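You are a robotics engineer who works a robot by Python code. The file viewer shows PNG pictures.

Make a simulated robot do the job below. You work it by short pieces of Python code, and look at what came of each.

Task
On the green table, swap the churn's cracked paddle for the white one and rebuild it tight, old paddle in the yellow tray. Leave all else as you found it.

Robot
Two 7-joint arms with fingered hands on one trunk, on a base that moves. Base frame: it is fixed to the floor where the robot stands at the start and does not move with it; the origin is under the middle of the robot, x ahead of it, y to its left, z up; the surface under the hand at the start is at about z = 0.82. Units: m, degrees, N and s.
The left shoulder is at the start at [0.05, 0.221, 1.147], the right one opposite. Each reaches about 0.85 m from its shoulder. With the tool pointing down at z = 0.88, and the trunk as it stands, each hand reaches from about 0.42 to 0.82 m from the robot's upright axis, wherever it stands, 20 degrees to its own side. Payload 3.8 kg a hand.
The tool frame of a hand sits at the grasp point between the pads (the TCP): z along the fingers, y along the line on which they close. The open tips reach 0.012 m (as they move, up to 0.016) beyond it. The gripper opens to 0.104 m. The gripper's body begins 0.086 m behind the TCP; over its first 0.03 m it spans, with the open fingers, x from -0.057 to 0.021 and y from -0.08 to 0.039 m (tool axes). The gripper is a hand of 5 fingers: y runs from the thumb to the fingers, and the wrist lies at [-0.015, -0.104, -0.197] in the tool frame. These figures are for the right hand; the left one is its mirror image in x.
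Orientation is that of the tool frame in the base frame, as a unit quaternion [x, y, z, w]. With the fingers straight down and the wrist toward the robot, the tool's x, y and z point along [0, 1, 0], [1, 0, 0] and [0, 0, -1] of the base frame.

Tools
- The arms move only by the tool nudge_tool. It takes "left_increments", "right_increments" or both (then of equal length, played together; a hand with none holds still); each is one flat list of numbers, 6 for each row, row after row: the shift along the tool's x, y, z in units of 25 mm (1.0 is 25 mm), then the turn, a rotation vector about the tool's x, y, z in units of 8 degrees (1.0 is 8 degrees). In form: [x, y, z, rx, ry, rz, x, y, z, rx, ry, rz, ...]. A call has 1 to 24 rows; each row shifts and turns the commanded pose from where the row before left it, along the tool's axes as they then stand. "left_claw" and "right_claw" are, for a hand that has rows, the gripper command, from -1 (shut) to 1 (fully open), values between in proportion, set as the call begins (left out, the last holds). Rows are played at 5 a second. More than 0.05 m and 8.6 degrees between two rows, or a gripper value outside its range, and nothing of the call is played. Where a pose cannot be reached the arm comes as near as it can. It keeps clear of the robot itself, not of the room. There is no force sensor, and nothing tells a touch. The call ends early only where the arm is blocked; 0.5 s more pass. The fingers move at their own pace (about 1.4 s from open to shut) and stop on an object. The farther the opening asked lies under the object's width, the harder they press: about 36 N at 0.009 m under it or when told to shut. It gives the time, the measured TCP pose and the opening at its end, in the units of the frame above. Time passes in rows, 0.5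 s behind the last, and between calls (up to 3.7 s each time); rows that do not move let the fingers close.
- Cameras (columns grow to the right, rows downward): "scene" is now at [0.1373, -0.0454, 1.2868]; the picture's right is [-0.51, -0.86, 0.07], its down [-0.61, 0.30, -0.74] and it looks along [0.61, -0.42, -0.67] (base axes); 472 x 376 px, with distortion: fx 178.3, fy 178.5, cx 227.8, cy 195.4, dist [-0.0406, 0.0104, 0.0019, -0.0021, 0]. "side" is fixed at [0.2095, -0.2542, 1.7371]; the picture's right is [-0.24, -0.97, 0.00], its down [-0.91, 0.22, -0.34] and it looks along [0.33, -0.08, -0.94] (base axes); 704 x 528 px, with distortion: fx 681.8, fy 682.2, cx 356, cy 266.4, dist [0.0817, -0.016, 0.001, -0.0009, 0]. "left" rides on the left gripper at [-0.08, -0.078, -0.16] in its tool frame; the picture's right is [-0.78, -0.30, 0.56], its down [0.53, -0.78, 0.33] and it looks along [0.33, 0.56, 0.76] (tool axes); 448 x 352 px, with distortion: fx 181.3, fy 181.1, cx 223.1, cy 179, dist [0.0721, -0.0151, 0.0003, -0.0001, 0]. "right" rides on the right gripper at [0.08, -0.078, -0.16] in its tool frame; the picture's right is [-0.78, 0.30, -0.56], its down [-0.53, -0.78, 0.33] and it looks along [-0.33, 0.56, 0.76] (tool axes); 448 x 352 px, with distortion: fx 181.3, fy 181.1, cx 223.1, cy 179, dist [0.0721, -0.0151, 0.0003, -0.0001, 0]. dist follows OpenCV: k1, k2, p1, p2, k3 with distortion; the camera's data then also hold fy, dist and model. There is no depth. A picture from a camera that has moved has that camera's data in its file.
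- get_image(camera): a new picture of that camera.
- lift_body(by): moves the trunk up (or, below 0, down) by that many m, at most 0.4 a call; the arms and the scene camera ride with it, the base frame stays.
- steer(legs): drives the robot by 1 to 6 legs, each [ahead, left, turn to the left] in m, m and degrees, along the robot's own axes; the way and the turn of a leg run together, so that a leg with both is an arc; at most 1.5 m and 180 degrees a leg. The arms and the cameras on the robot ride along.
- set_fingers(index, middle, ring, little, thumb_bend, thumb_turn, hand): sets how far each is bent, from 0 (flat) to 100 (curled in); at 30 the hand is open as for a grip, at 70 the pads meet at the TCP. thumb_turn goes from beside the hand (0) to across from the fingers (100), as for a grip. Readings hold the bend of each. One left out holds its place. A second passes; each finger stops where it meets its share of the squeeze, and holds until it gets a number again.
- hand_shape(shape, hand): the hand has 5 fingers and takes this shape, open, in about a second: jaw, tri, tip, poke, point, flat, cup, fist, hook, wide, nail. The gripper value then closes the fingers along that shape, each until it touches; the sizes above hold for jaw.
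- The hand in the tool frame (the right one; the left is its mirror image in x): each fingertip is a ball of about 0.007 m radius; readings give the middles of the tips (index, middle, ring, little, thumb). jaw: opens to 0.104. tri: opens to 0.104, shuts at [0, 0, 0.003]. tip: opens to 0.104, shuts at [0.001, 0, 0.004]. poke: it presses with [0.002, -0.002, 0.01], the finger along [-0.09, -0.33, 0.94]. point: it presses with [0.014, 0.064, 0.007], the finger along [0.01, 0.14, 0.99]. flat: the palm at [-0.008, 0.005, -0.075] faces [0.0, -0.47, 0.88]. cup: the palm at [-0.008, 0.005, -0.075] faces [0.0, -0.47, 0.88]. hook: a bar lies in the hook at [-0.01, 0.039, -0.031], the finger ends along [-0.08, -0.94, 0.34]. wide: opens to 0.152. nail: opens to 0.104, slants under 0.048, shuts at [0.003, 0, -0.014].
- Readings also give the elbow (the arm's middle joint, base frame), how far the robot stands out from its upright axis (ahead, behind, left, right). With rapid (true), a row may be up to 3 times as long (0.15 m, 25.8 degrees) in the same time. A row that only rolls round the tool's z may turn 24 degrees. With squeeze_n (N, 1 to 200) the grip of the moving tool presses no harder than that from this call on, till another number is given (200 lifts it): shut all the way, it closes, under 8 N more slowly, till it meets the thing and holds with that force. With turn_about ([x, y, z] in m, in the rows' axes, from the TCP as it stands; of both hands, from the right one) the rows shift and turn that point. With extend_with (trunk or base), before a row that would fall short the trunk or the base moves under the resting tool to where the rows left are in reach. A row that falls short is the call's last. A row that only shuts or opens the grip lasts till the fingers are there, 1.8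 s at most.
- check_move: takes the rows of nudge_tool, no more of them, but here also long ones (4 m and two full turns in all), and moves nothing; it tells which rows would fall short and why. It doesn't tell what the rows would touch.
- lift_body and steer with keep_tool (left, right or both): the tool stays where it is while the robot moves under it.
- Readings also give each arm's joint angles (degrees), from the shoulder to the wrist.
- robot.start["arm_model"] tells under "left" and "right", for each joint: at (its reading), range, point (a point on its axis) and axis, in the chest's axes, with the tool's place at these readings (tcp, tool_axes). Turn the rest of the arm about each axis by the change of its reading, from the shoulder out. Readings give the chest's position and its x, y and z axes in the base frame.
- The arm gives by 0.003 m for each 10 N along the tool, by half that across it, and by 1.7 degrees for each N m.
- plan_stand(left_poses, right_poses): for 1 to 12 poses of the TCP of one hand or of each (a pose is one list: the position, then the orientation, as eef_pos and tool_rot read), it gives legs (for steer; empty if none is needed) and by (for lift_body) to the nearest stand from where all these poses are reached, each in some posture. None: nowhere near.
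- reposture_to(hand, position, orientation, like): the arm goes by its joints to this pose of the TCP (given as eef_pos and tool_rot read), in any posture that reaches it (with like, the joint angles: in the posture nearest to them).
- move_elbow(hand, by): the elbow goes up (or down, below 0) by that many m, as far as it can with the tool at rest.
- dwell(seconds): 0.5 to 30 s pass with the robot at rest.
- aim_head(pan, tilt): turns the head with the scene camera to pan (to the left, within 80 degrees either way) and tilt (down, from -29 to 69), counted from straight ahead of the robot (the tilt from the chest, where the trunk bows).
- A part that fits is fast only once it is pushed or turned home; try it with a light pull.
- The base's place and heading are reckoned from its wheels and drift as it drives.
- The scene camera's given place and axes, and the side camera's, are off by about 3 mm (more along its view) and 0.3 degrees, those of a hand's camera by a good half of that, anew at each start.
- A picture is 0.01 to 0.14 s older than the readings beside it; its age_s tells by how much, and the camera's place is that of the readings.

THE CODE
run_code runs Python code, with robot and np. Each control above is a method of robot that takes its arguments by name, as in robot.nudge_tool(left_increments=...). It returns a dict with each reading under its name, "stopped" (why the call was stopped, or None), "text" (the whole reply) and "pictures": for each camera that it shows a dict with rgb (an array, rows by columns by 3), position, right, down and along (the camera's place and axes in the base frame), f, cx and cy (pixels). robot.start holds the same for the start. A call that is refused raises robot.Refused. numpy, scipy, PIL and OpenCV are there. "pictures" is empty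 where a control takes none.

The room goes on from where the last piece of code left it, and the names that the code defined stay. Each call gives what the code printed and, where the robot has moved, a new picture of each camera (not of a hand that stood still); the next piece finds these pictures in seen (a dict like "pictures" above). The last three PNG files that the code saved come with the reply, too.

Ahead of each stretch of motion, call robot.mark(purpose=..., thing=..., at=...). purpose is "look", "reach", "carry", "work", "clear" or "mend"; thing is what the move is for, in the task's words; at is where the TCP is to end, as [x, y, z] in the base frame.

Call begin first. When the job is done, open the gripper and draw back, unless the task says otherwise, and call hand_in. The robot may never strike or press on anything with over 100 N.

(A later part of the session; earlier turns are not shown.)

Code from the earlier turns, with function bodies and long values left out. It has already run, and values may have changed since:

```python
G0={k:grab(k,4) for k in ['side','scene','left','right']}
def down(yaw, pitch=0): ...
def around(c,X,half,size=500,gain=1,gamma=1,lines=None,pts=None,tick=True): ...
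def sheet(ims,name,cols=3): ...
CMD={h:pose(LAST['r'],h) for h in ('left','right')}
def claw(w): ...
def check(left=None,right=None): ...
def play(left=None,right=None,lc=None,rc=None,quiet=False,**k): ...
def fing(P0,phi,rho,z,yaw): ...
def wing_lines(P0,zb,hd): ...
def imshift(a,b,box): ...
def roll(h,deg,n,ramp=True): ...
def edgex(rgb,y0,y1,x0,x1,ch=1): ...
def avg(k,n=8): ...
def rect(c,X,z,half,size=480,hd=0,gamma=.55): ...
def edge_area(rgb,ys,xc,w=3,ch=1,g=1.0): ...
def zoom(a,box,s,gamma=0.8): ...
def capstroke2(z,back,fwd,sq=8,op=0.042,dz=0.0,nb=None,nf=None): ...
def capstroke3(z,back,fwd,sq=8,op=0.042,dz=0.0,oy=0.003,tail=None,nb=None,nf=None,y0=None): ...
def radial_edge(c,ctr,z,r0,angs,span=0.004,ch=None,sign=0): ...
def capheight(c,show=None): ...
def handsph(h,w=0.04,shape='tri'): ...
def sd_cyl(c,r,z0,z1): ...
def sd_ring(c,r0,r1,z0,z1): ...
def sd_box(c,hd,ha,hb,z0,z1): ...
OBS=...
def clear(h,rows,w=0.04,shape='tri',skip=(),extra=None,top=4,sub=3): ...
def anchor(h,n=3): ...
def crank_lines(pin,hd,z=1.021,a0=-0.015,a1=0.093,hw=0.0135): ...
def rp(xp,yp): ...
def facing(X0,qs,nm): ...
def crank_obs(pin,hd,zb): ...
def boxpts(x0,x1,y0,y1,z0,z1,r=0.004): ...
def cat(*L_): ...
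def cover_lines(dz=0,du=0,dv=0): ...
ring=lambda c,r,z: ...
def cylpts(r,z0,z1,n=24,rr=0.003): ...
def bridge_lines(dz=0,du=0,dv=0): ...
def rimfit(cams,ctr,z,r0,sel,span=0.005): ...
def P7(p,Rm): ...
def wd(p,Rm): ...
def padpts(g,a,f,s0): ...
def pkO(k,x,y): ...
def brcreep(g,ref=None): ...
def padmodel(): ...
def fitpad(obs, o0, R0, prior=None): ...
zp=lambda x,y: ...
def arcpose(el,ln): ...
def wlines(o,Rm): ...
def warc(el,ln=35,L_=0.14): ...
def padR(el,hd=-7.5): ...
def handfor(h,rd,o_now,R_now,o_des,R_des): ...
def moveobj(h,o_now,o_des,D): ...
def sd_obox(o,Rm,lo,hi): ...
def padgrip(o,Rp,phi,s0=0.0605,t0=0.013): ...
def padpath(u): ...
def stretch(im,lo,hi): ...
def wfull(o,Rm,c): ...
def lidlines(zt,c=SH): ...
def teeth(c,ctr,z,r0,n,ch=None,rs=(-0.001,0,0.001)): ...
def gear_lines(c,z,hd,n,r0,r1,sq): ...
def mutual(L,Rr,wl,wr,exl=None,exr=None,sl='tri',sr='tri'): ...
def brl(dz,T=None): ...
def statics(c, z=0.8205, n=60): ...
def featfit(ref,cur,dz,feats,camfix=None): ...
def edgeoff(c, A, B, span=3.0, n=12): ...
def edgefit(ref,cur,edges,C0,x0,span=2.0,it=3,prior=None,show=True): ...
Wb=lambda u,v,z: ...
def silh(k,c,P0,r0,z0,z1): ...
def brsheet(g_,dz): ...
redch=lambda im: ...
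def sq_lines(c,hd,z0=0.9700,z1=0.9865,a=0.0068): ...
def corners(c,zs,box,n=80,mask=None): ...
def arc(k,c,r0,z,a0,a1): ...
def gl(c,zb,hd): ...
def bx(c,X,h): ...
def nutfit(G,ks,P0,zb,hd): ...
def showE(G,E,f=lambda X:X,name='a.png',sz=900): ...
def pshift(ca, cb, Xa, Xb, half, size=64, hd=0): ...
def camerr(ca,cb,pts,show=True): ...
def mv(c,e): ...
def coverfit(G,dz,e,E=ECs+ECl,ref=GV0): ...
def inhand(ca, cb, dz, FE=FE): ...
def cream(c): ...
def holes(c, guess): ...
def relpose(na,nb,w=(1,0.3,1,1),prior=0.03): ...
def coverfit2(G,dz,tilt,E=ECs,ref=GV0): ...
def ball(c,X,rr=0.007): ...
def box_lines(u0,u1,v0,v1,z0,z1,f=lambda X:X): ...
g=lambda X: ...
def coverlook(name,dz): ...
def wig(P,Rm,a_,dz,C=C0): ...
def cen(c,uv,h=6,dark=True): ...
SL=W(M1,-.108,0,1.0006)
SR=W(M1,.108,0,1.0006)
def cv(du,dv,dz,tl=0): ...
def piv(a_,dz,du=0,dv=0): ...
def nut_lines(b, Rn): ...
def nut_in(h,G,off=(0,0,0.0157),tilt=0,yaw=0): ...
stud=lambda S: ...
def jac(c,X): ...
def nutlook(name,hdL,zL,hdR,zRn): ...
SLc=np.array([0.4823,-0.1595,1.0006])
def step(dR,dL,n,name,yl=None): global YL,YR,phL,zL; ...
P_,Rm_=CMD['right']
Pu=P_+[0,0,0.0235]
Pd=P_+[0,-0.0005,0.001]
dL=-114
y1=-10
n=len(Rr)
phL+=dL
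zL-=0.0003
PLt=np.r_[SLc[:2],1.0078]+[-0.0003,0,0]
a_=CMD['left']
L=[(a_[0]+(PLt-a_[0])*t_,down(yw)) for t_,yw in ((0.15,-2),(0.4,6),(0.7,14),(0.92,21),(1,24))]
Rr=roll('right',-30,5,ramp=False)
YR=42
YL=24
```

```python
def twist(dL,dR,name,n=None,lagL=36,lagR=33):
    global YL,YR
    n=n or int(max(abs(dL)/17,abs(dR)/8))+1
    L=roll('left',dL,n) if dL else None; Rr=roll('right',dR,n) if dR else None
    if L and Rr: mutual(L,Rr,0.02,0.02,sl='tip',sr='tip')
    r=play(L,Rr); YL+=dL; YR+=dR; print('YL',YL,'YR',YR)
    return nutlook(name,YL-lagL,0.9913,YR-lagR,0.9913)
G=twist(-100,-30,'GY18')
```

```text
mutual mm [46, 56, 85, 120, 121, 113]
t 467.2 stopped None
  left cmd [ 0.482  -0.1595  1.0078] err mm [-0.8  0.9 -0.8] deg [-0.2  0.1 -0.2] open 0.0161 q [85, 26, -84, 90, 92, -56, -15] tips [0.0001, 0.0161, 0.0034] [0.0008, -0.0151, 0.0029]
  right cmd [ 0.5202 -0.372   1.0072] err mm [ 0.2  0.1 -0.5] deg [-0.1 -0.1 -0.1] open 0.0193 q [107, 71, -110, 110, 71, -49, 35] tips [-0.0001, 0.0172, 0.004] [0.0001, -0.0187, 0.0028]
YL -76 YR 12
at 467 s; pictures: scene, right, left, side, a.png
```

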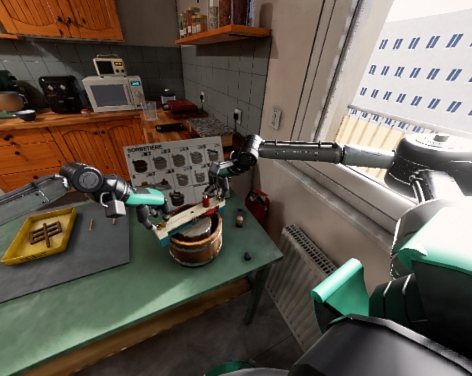

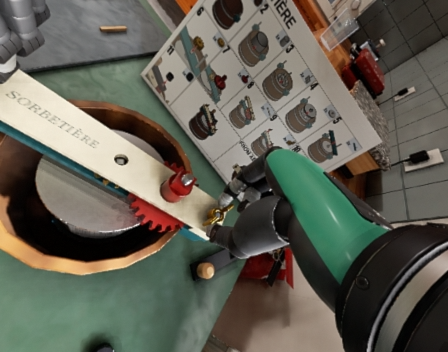

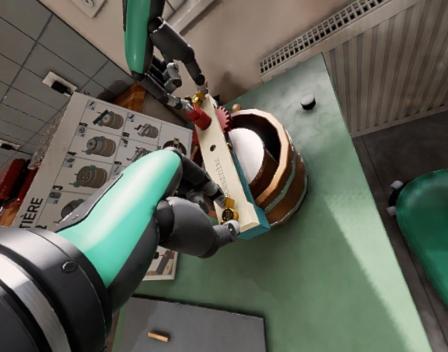

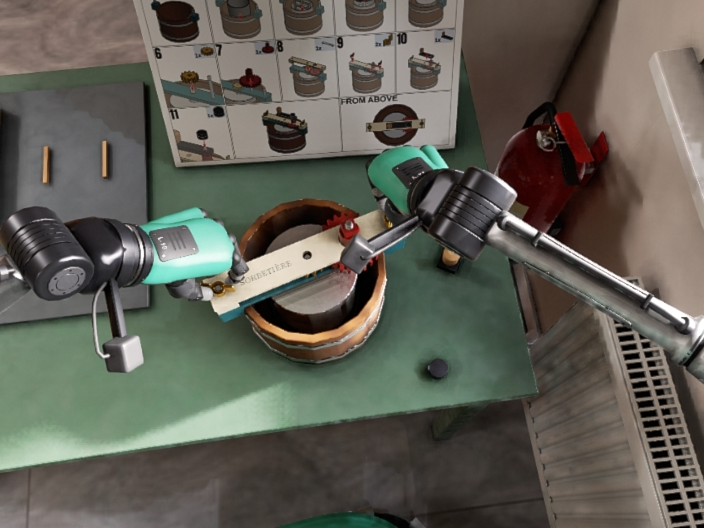

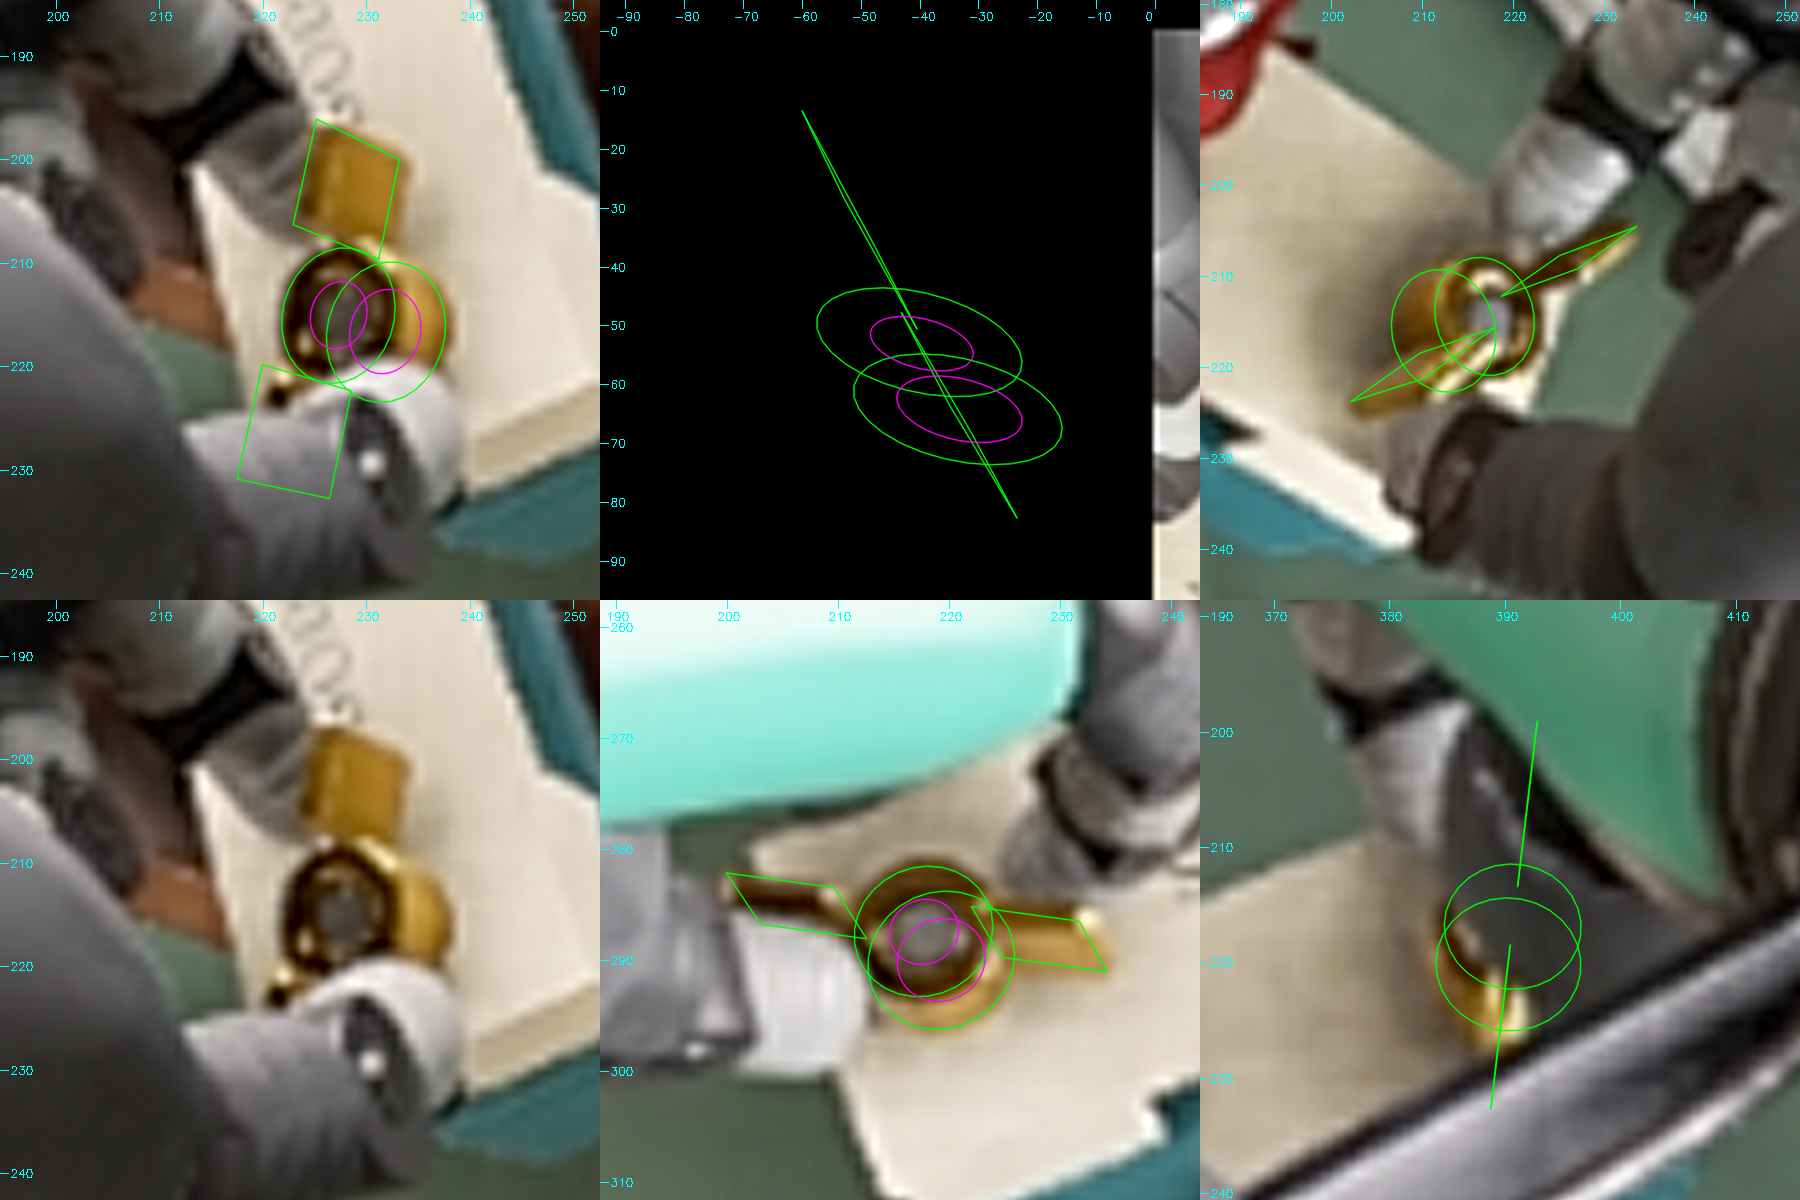

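```python
ims=[around(globals()[n]['side'],SR+[0,0,0.0],0.026,450,gamma=.7,lines=wing_lines(SR,0.9913,hd)) for n,hd in (('G0',10),('GY17',7),('GY16',41),('GY9',35))]
ims+=[around(globals()[n]['side'],SR+[0,0,0.0],0.026,450,gamma=.7) for n in ('G0','GY17','GY16','GY9')]
ims+=[around(globals()[n]['side'],SL+[0,0,0.0],0.026,450,gamma=.7) for n in ('G0','GY16','GY18','GY11')]
ims+=[around(globals()[n]['right'],SR+[0,0,0.0],0.026,450,gamma=.7) for n in ('G1','G2','GY17','GY18')]
sheet(ims,'a.png',4)
```

```text
at 467 s; pictures: a.png
```

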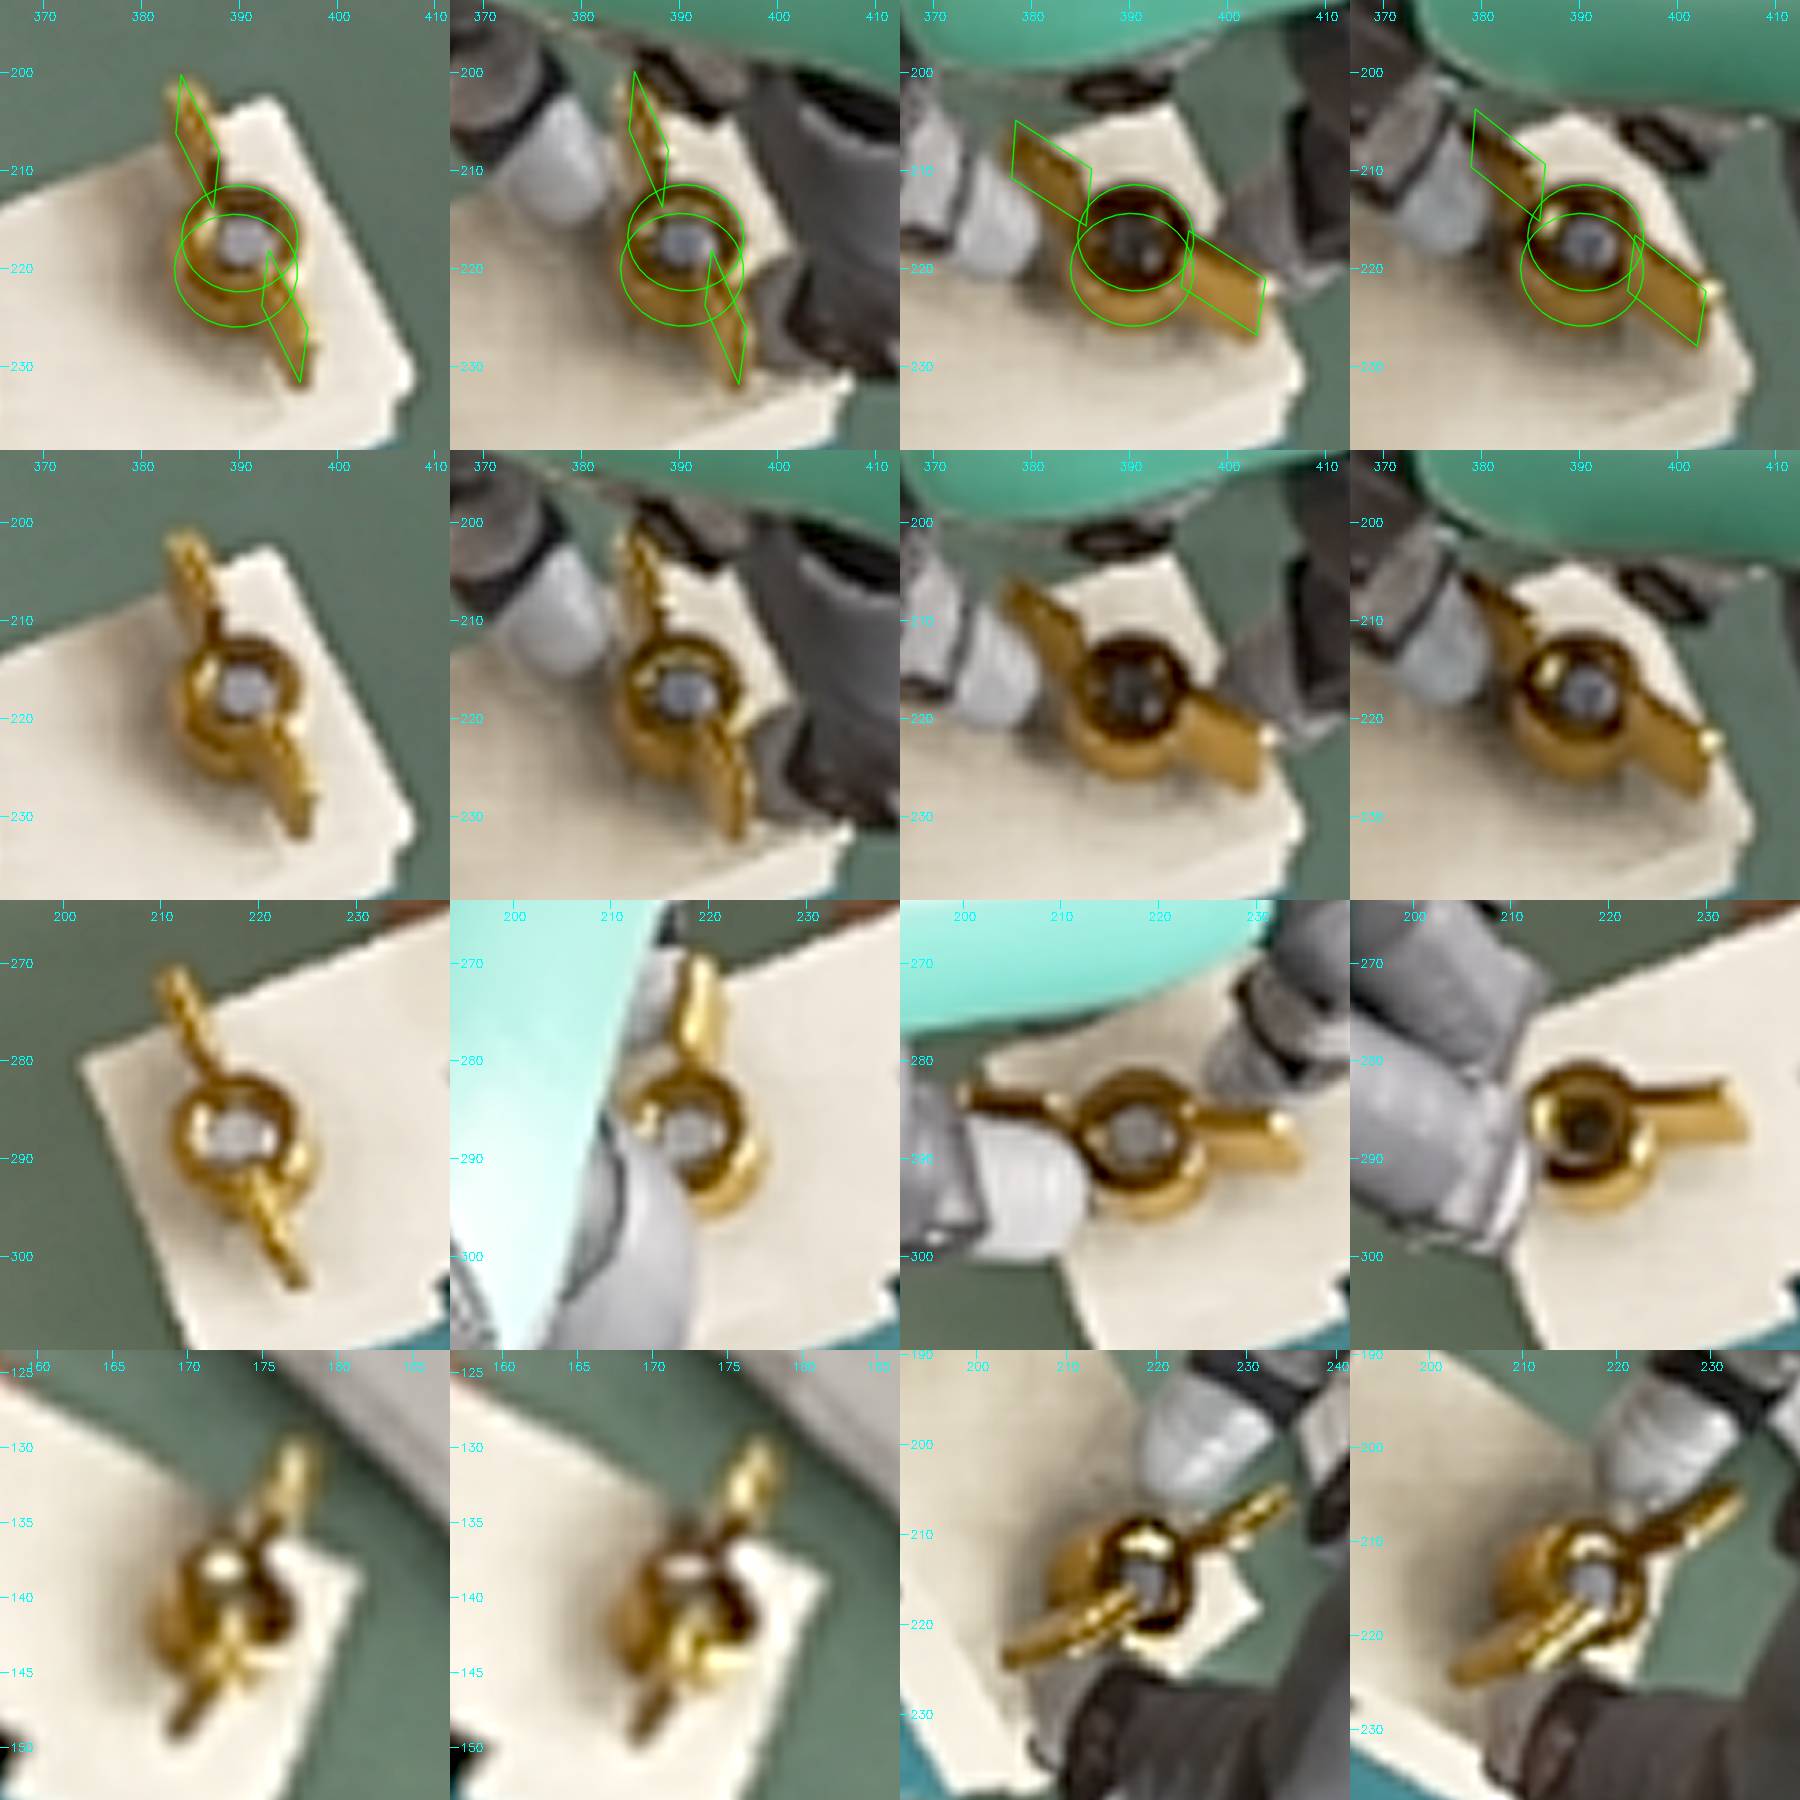

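```python
for n in ('GY7','GY9','GY16','GY17'): print(n,imshift(G0['side']['rgb'],globals()[n]['side']['rgb'],(382,211,394,228)))
G=twist(-45,-35,'GY19')
```

```text
Traceback (most recent call last):
  File "code279", line 1, in <module>
    for n in ('GY7','GY9','GY16','GY17'): print(n,imshift(G0['side']['rgb'],globals()[n]['side']['rgb'],(382,211,394,228)))
                                                  ~~~~~~~^^^^^^^^^^^^^^^^^^^^^^^^^^^^^^^^^^^^^^^^^^^^^^^^^^^^^^^^^^^^^^^^^
  File "code45", line 8, in imshift
    w=np.eye(2,3,dtype=np.float32); cc_,w=cv2.findTransformECC(A_,B_,w,cv2.MOTION_TRANSLATION,(3,100,1e-5),None,3); return w[:,2].round(2),round(cc_,3)
                                          ~~~~~~~~~~~~~~~~~~~~^^^^^^^^^^^^^^^^^^^^^^^^^^^^^^^^^^^^^^^^^^^^^^^^^^^^
cv2.error: OpenCV(4.12.0) /io/opencv/modules/video/src/ecc.cpp:589: error: (-7:Iterations do not converge) The algorithm stopped before its convergence. The correlation is going to be minimized. Images may be uncorrelated or non-overlapped in function 'findTransformECC'
at 467 s; pictures: none, as the robot has not moved
```

```python
G=twist(-45,-35,'GY19')
```

```text
mutual mm [104, 90, 74, 61, 52]
t 468.8 stopped None
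  left cmd [ 0.482  -0.1595  1.0078] err mm [ 0.   0.6 -2.8] deg [-0.1  0.   0. ] open 0.0156 q [84, 12, -79, 63, 113, -82, -72] tips [0.0007, 0.0142, 0.0042] [-0.0017, -0.0167, 0.0028]
  right cmd [ 0.5202 -0.372   1.0072] err mm [-0.9  2.4 -1.4] deg [ 0.2 -0.1 -0. ] open 0.0209 q [108, 63, -112, 114, 55, -71, 82] tips [-0.0001, 0.0172, 0.004] [0.0001, -0.0187, 0.0028]
YL -121 YR -23
at 469 s; pictures: scene, right, left, side, a.png
```

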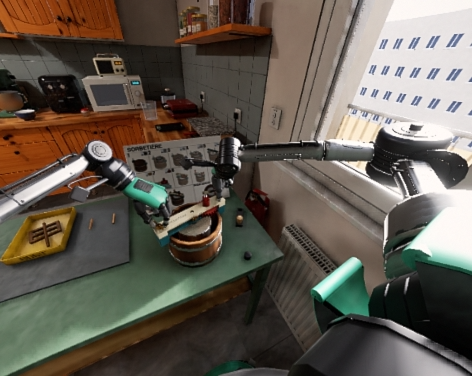

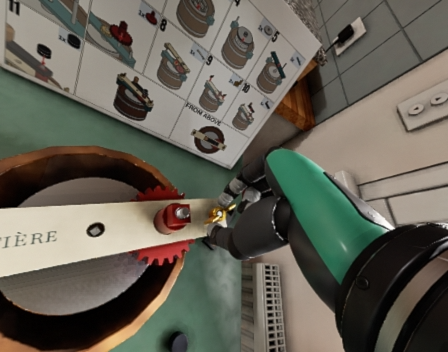

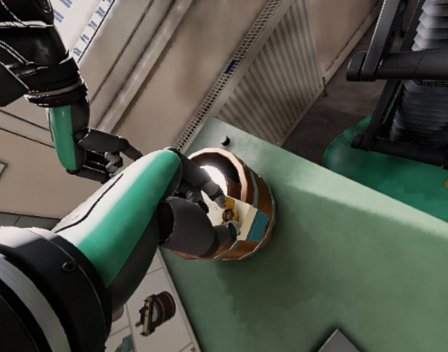

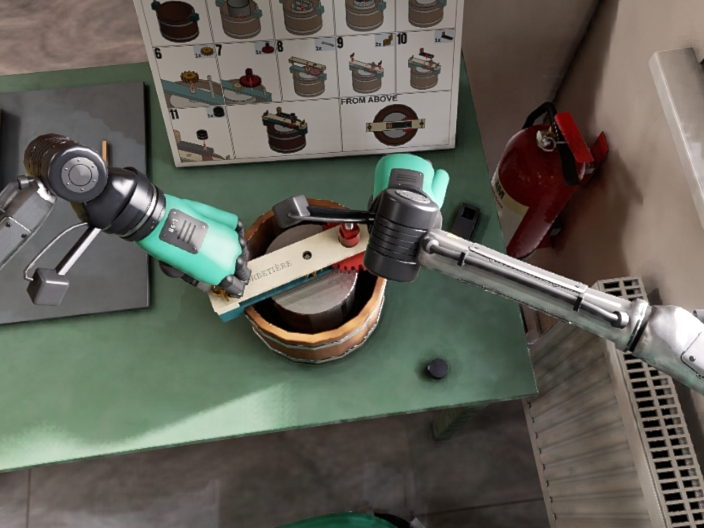

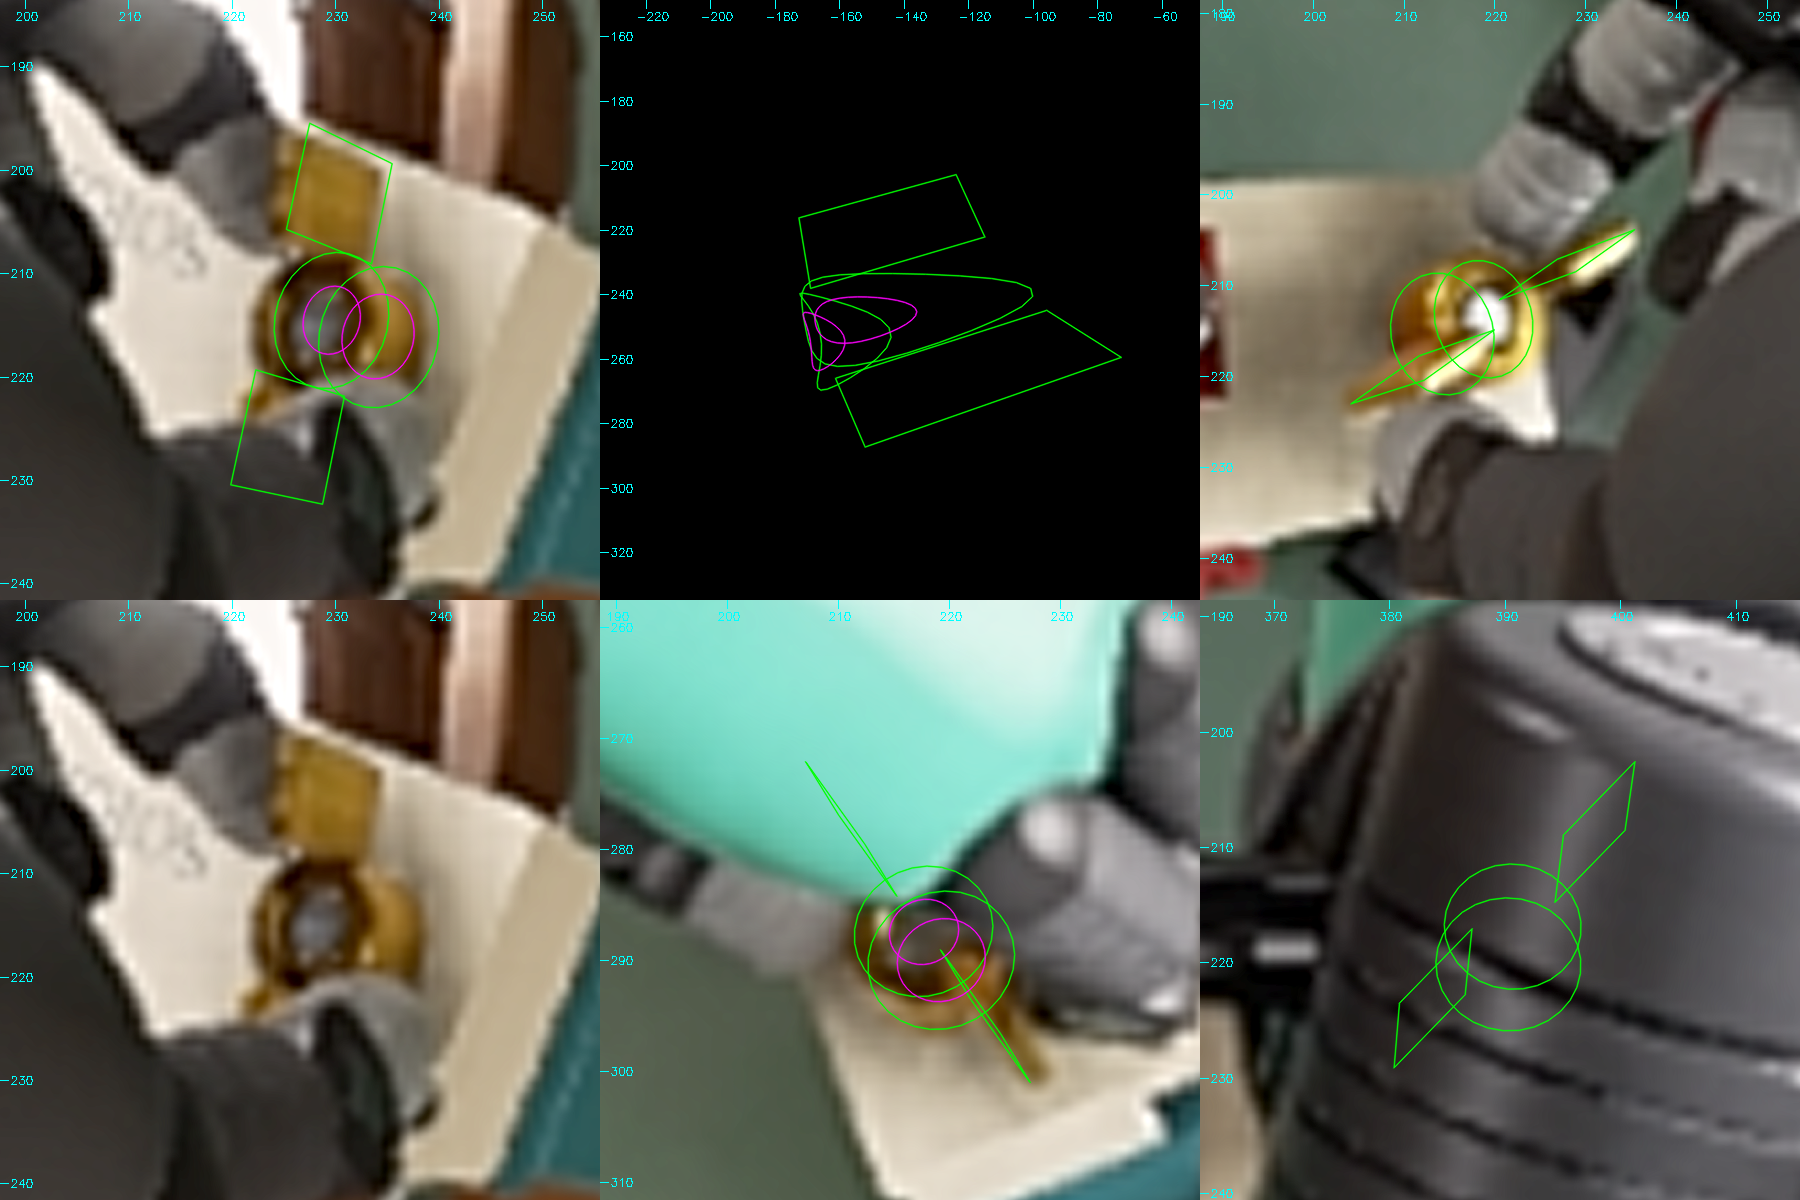

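```python
G=twist(-13,-32,'GY20')
```

```text
mutual mm [47, 42, 40, 44, 47]
t 470.3 stopped None
  left cmd [ 0.482  -0.1595  1.0078] err mm [-0.3  1.  -2.7] deg [-0.5  0.1  0.1] open 0.0156 q [84, 5, -78, 52, 114, -91, -87] tips [0.0007, 0.0142, 0.0042] [-0.001, -0.0152, 0.0033]
  right cmd [ 0.5202 -0.372   1.0072] err mm [-0.9  1.6 -2.2] deg [-0.1  0.1 -0.3] open 0.0214 q [105, 52, -109, 106, 59, -91, 111] tips [-0.0001, 0.0172, 0.004] [0.0001, -0.0187, 0.0028]
YL -134 YR -55
at 470 s; pictures: scene, right, left, side, a.png
```

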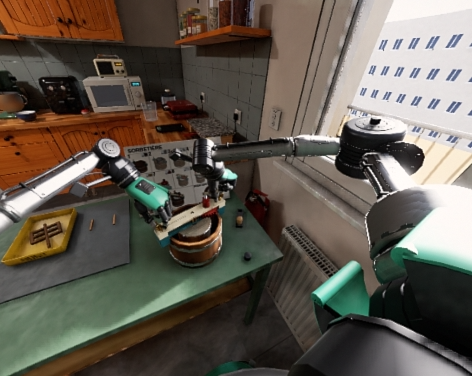

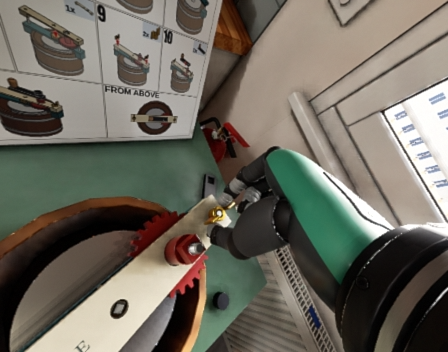

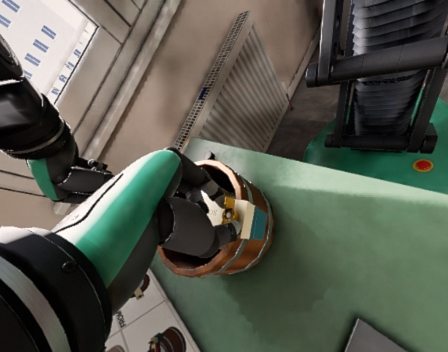

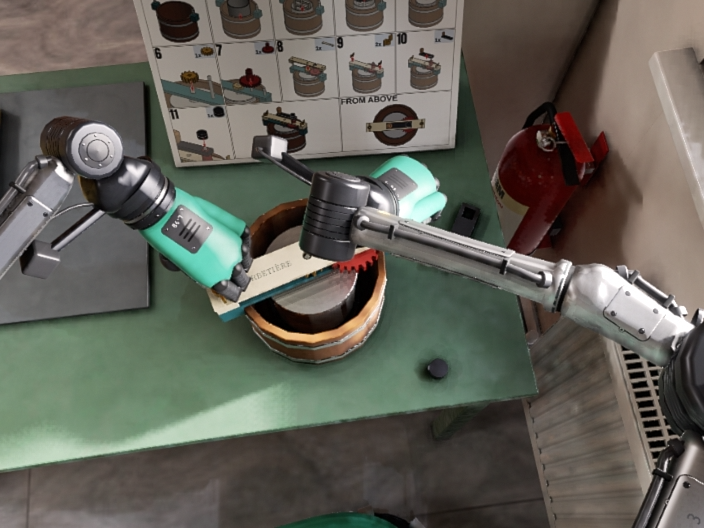

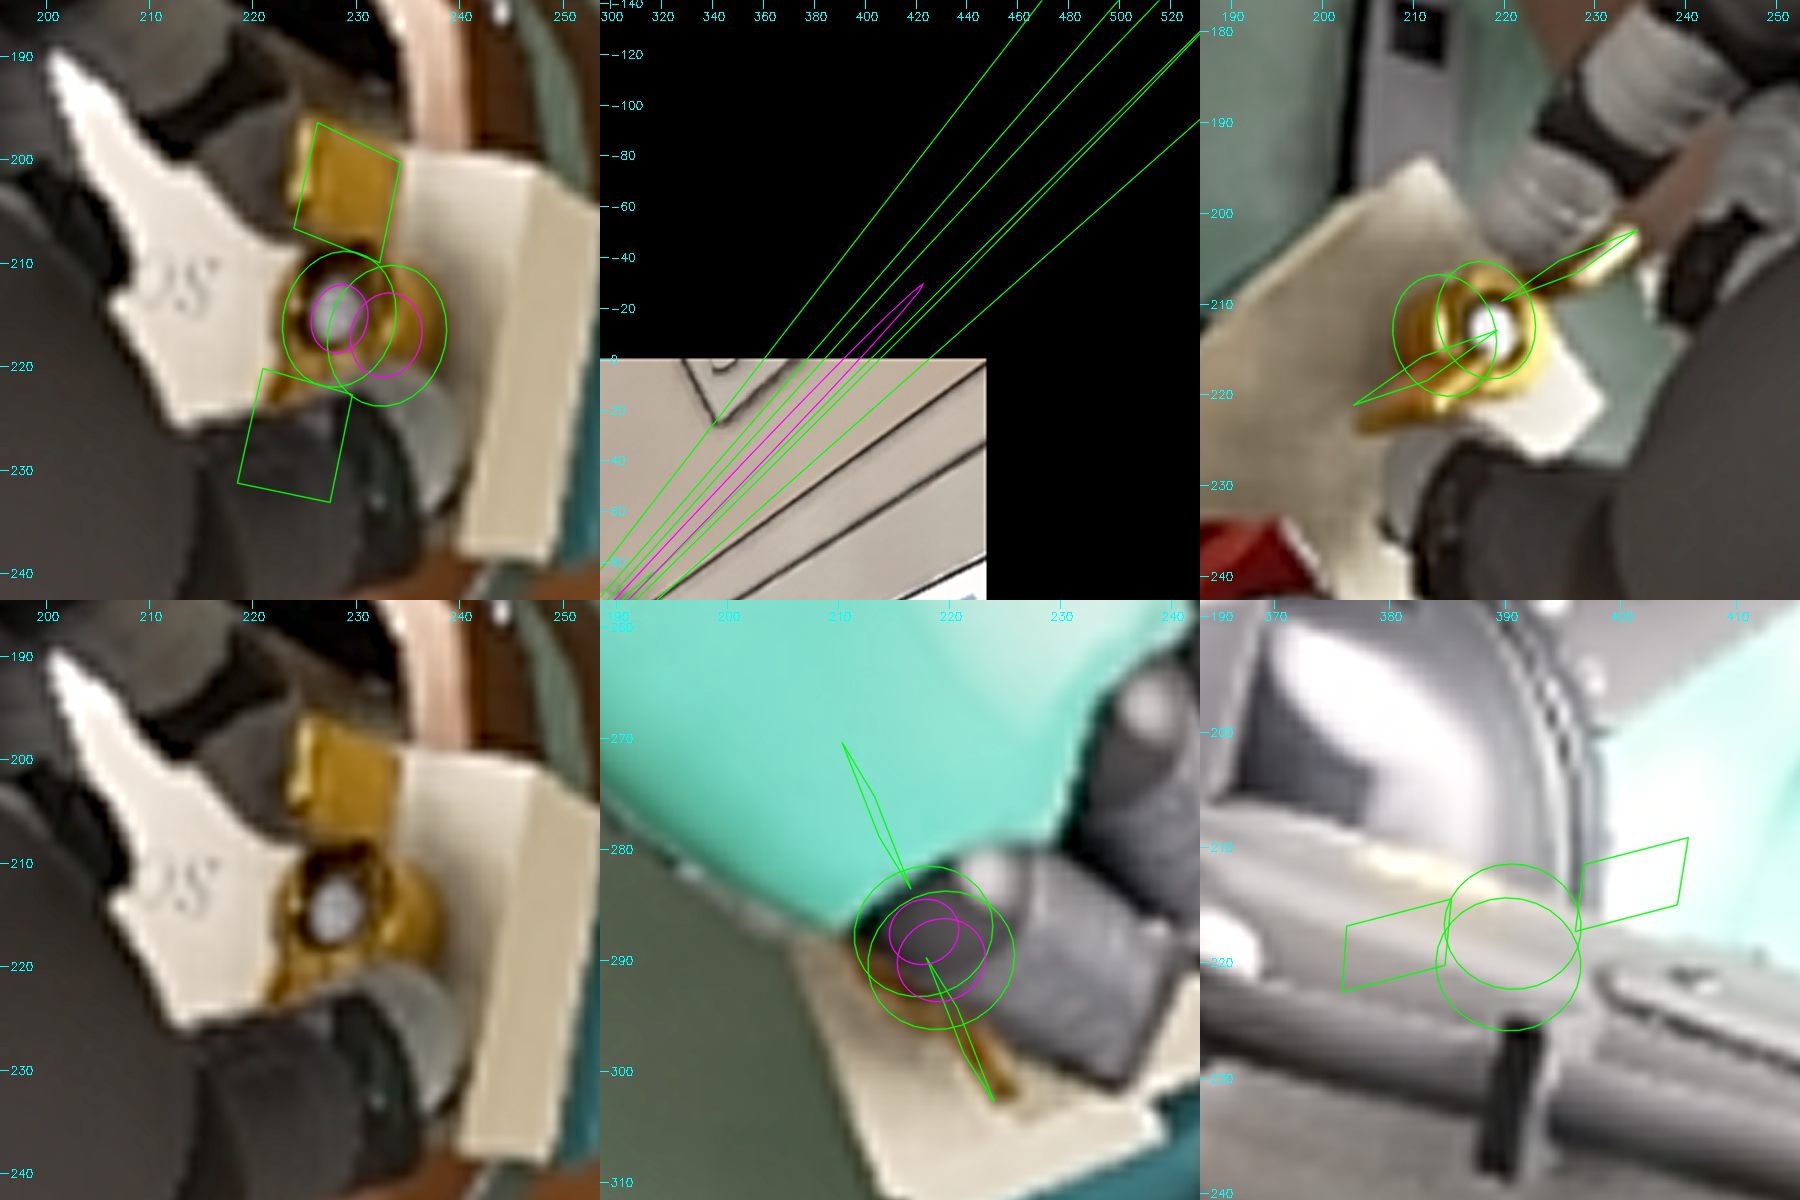

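```python
G=twist(0,-29,'GY21')
```

```text
t 471.7 stopped None
  right cmd [ 0.5202 -0.372   1.0072] err mm [-0.4  1.5 -2.2] deg [ 0.  -0.2  0.1] open 0.0204 q [102, 42, -106, 93, 69, -105, 132] tips [-0.0001, 0.0172, 0.004] [0.0001, -0.0187, 0.0028]
YL -134 YR -84
at 472 s; pictures: scene, right, side, a.png
```

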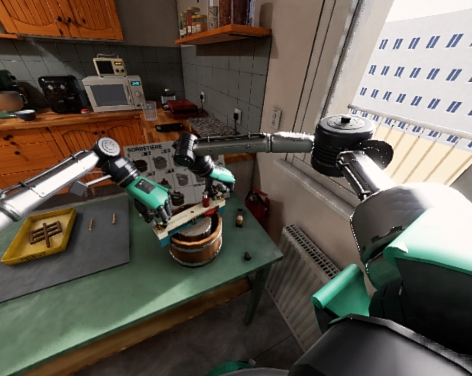

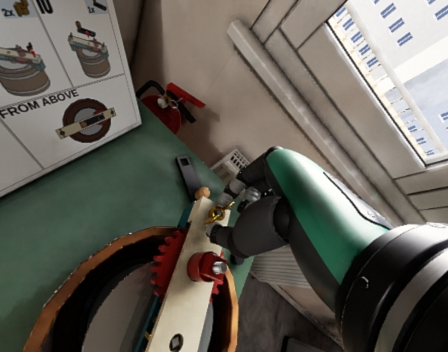

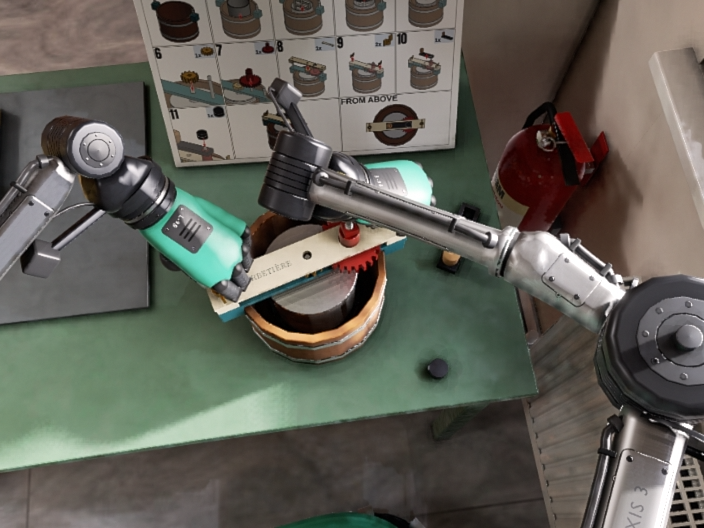

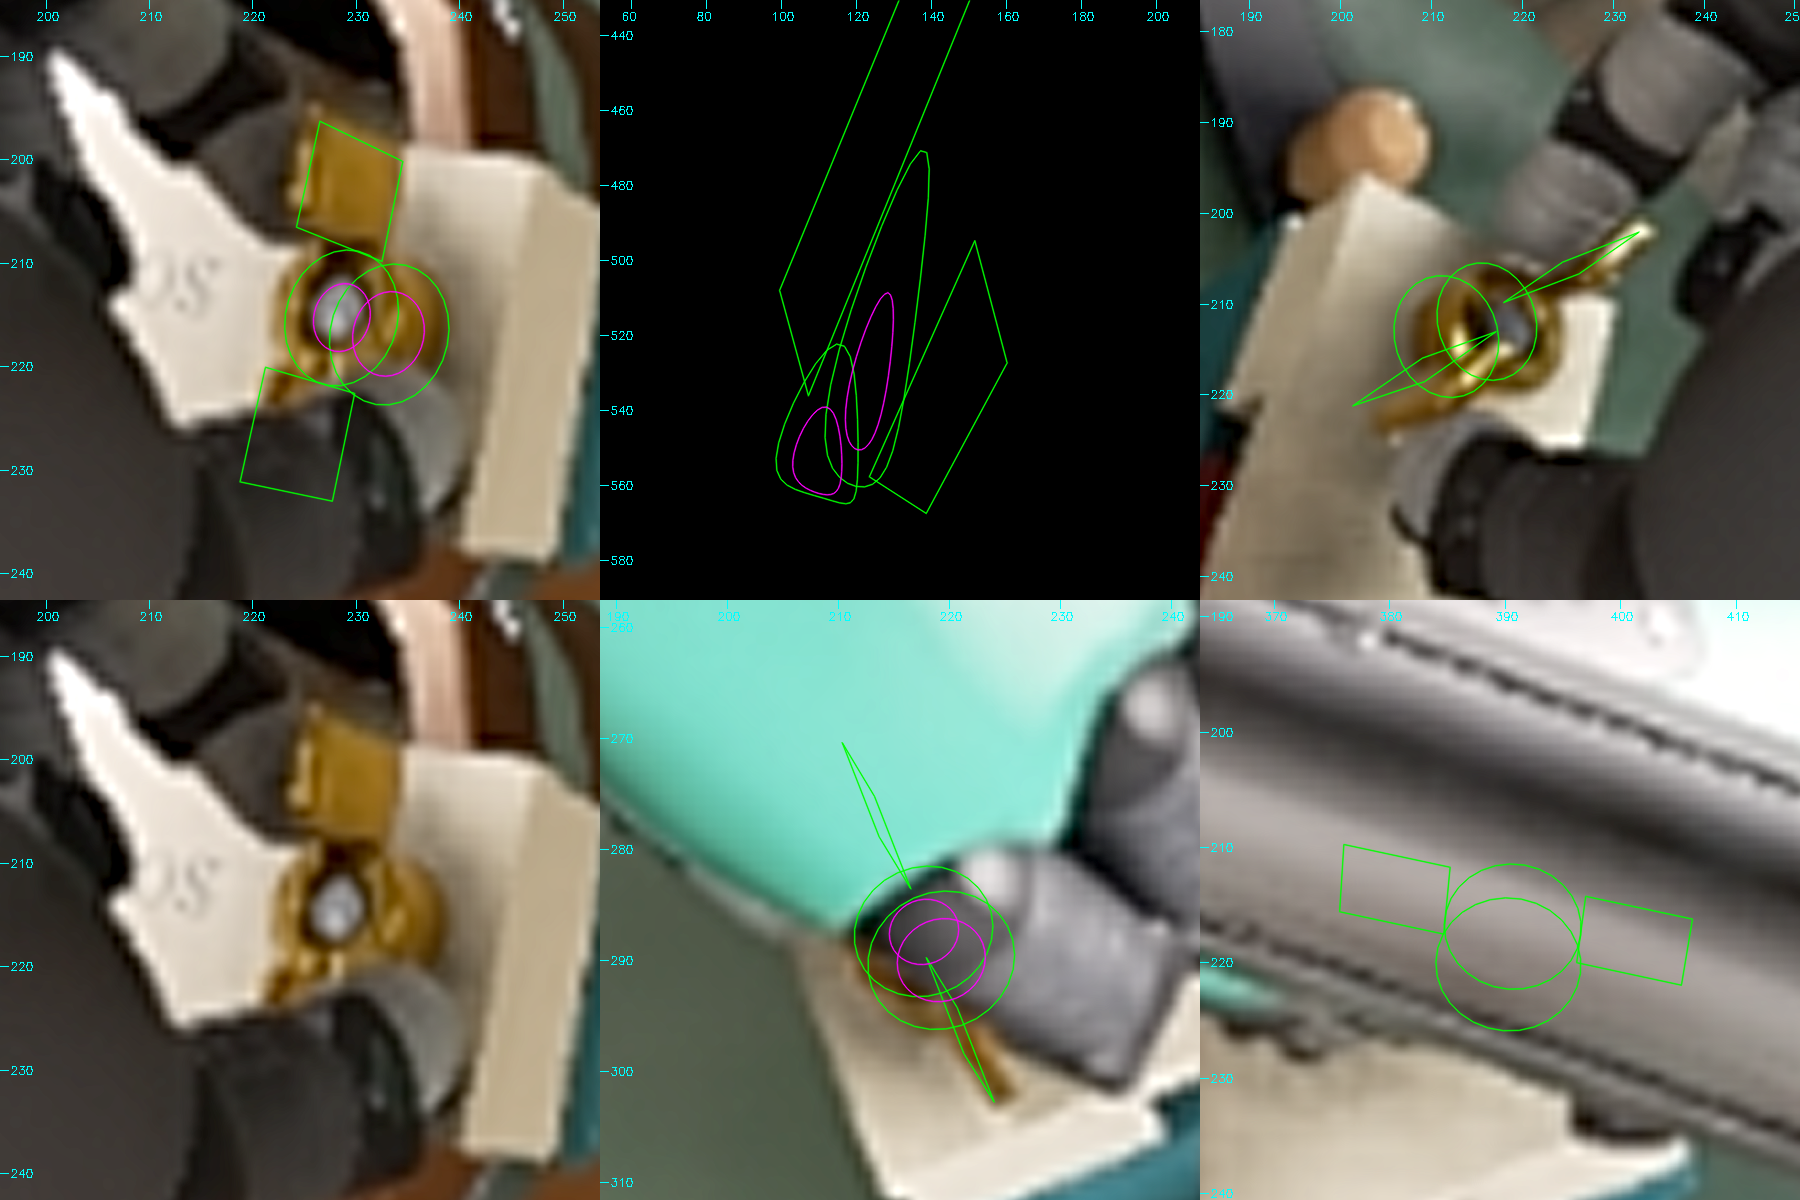

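```python
def regrip(h,y0,y1,nroll=8):
    P_=CMD[h][0]; Pu=P_+[0,0,0.0235]
    return [(P_+[0,0,0.004],down(y0+7)),(P_+[0,0,0.015],down(y0+13)),(Pu,down(y0+21))]+[(Pu,down(a_)) for a_ in np.linspace(y0+21,y1-5,nroll+1)[1:]]+[(P_+[0,0,0.014],down(y1)),(P_+[0,0,0.004],down(y1)),(P_,down(y1-3))]
Rr=regrip('right',-84,115); L=regrip('left',-134,61)
OBS['nutRs']=sd_box(SR,-114,0.018,0.0022,0.9955,1.012); OBS['nutLs']=sd_box(SL,16,0.018,0.0022,0.996,1.0125); OBS['nutLh']=sd_cyl(SL,0.0075,0.9913,1.0015)
clear('left',[(p-[0,0,0.001],Rm) for p,Rm in L[1:]],0.017,'tip',top=4)
Rr+=[(Rr[-1][0],down(a_)) for a_ in (102,92,84,78,73,69,66,64)]; L+=[(L[-1][0],down(a_)) for a_ in (46,28,10,-8,-26,-44,-60,-70)]
mutual(L,Rr,0.02,0.02,sl='tip',sr='tip'); check(L,Rr)
```

```text
left clear: [('nutLs', -1, 'finger', 12.0), ('nutLh', 0, 'finger', 12.0), ('cover', 5, 'finger', 12.0), ('studL', 5, 'finger', 12.0)]
mutual mm [59, 66, 57, 52, 64, 100, 88, 88, 101, 71, 55, 52, 52, 54, 59, 80, 112, 143, 135, 128, 125, 125]
{'left_increments': (22, np.float64(11.0), np.float64(21.1)), 'right_increments': (22, np.float64(11.0), np.float64(21.6))}
every row is in reach
left fingertips at the last pose, as now bent (base frame): [[0.487, -0.173, 1.001], [0.488, -0.153, 1.054], [0.503, -0.144, 1.062], [0.513, -0.139, 1.068], [0.476, -0.145, 1.002]]
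right fingertips at the last pose, as now bent (base frame): [[0.527, -0.356, 1.001], [0.525, -0.378, 1.053], [0.539, -0.388, 1.061], [0.549, -0.394, 1.068], [0.511, -0.387, 1.002]]
at 472 s; pictures: scene, side
```

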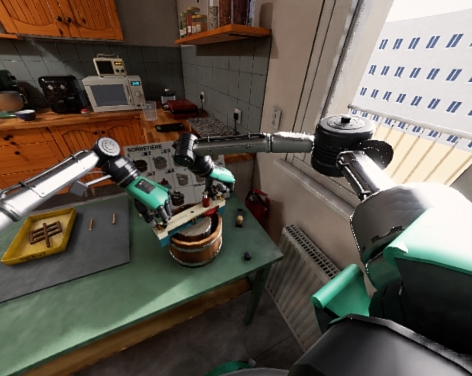

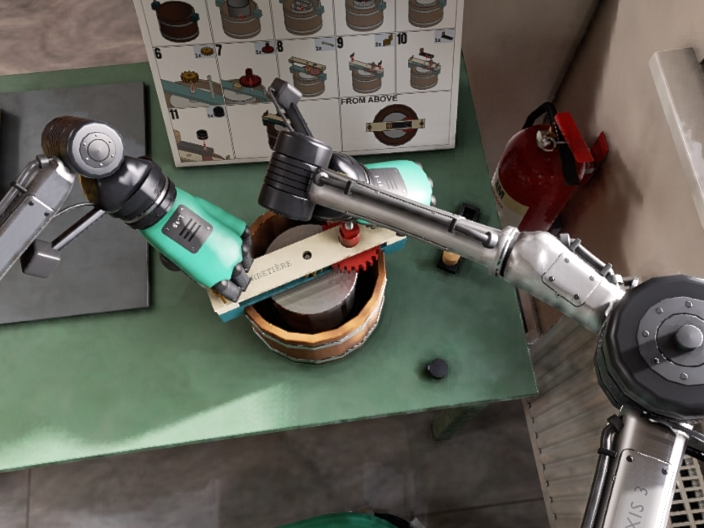

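```python
L=regrip('left',-134,66); L+=[(L[-1][0],down(a_)) for a_ in (50,31,12,-7,-26,-44,-60,-70)]
mutual(L,Rr,0.024,0.02,sl='tip',sr='tip'); c_=check(L,Rr); assert 'every row is in reach' in c_['text']
robot.mark(purpose='work',thing='both wing nuts',at=list(L[-1][0].round(4)))
r=play(L,Rr,lc=claw(0.0235)); YL=-70; YR=64
G=nutlook('GY22',YL-31,0.9913,YR-31,0.9913)
```

```text
mutual mm [59, 66, 57, 52, 64, 100, 83, 82, 98, 66, 54, 51, 51, 53, 57, 75, 109, 143, 135, 127, 124, 124]
{'left_increments': (22, np.float64(11.0), np.float64(21.8)), 'right_increments': (22, np.float64(11.0), np.float64(21.6))}
every row is in reach
left fingertips at the last pose, as now bent (base frame): [[0.487, -0.173, 1.001], [0.488, -0.153, 1.054], [0.503, -0.144, 1.062], [0.513, -0.139, 1.068], [0.476, -0.145, 1.002]]
right fingertips at the last pose, as now bent (base frame): [[0.527, -0.356, 1.001], [0.525, -0.378, 1.053], [0.539, -0.388, 1.061], [0.549, -0.394, 1.068], [0.511, -0.387, 1.002]]
t 476.7 stopped None
  left cmd [ 0.482  -0.1595  1.0078] err mm [-0.4  0.8 -1.4] deg [-0.3 -0.4 -0.1] open 0.0214 q [93, 27, -95, 93, 93, -48, -5] tips [-0.0001, 0.0183, 0.0042] [-0.0002, -0.0198, 0.003]
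  right cmd [ 0.5202 -0.372   1.0072] err mm [-0.3  1.1 -1.9] deg [ 0.1 -0.  -0. ] open 0.0206 q [98, 65, -102, 88, 121, -57, -51] tips [-0.0001, 0.0172, 0.004] [-0.0002, -0.0178, 0.0028]
at 477 s; pictures: scene, right, left, side, a.png
```

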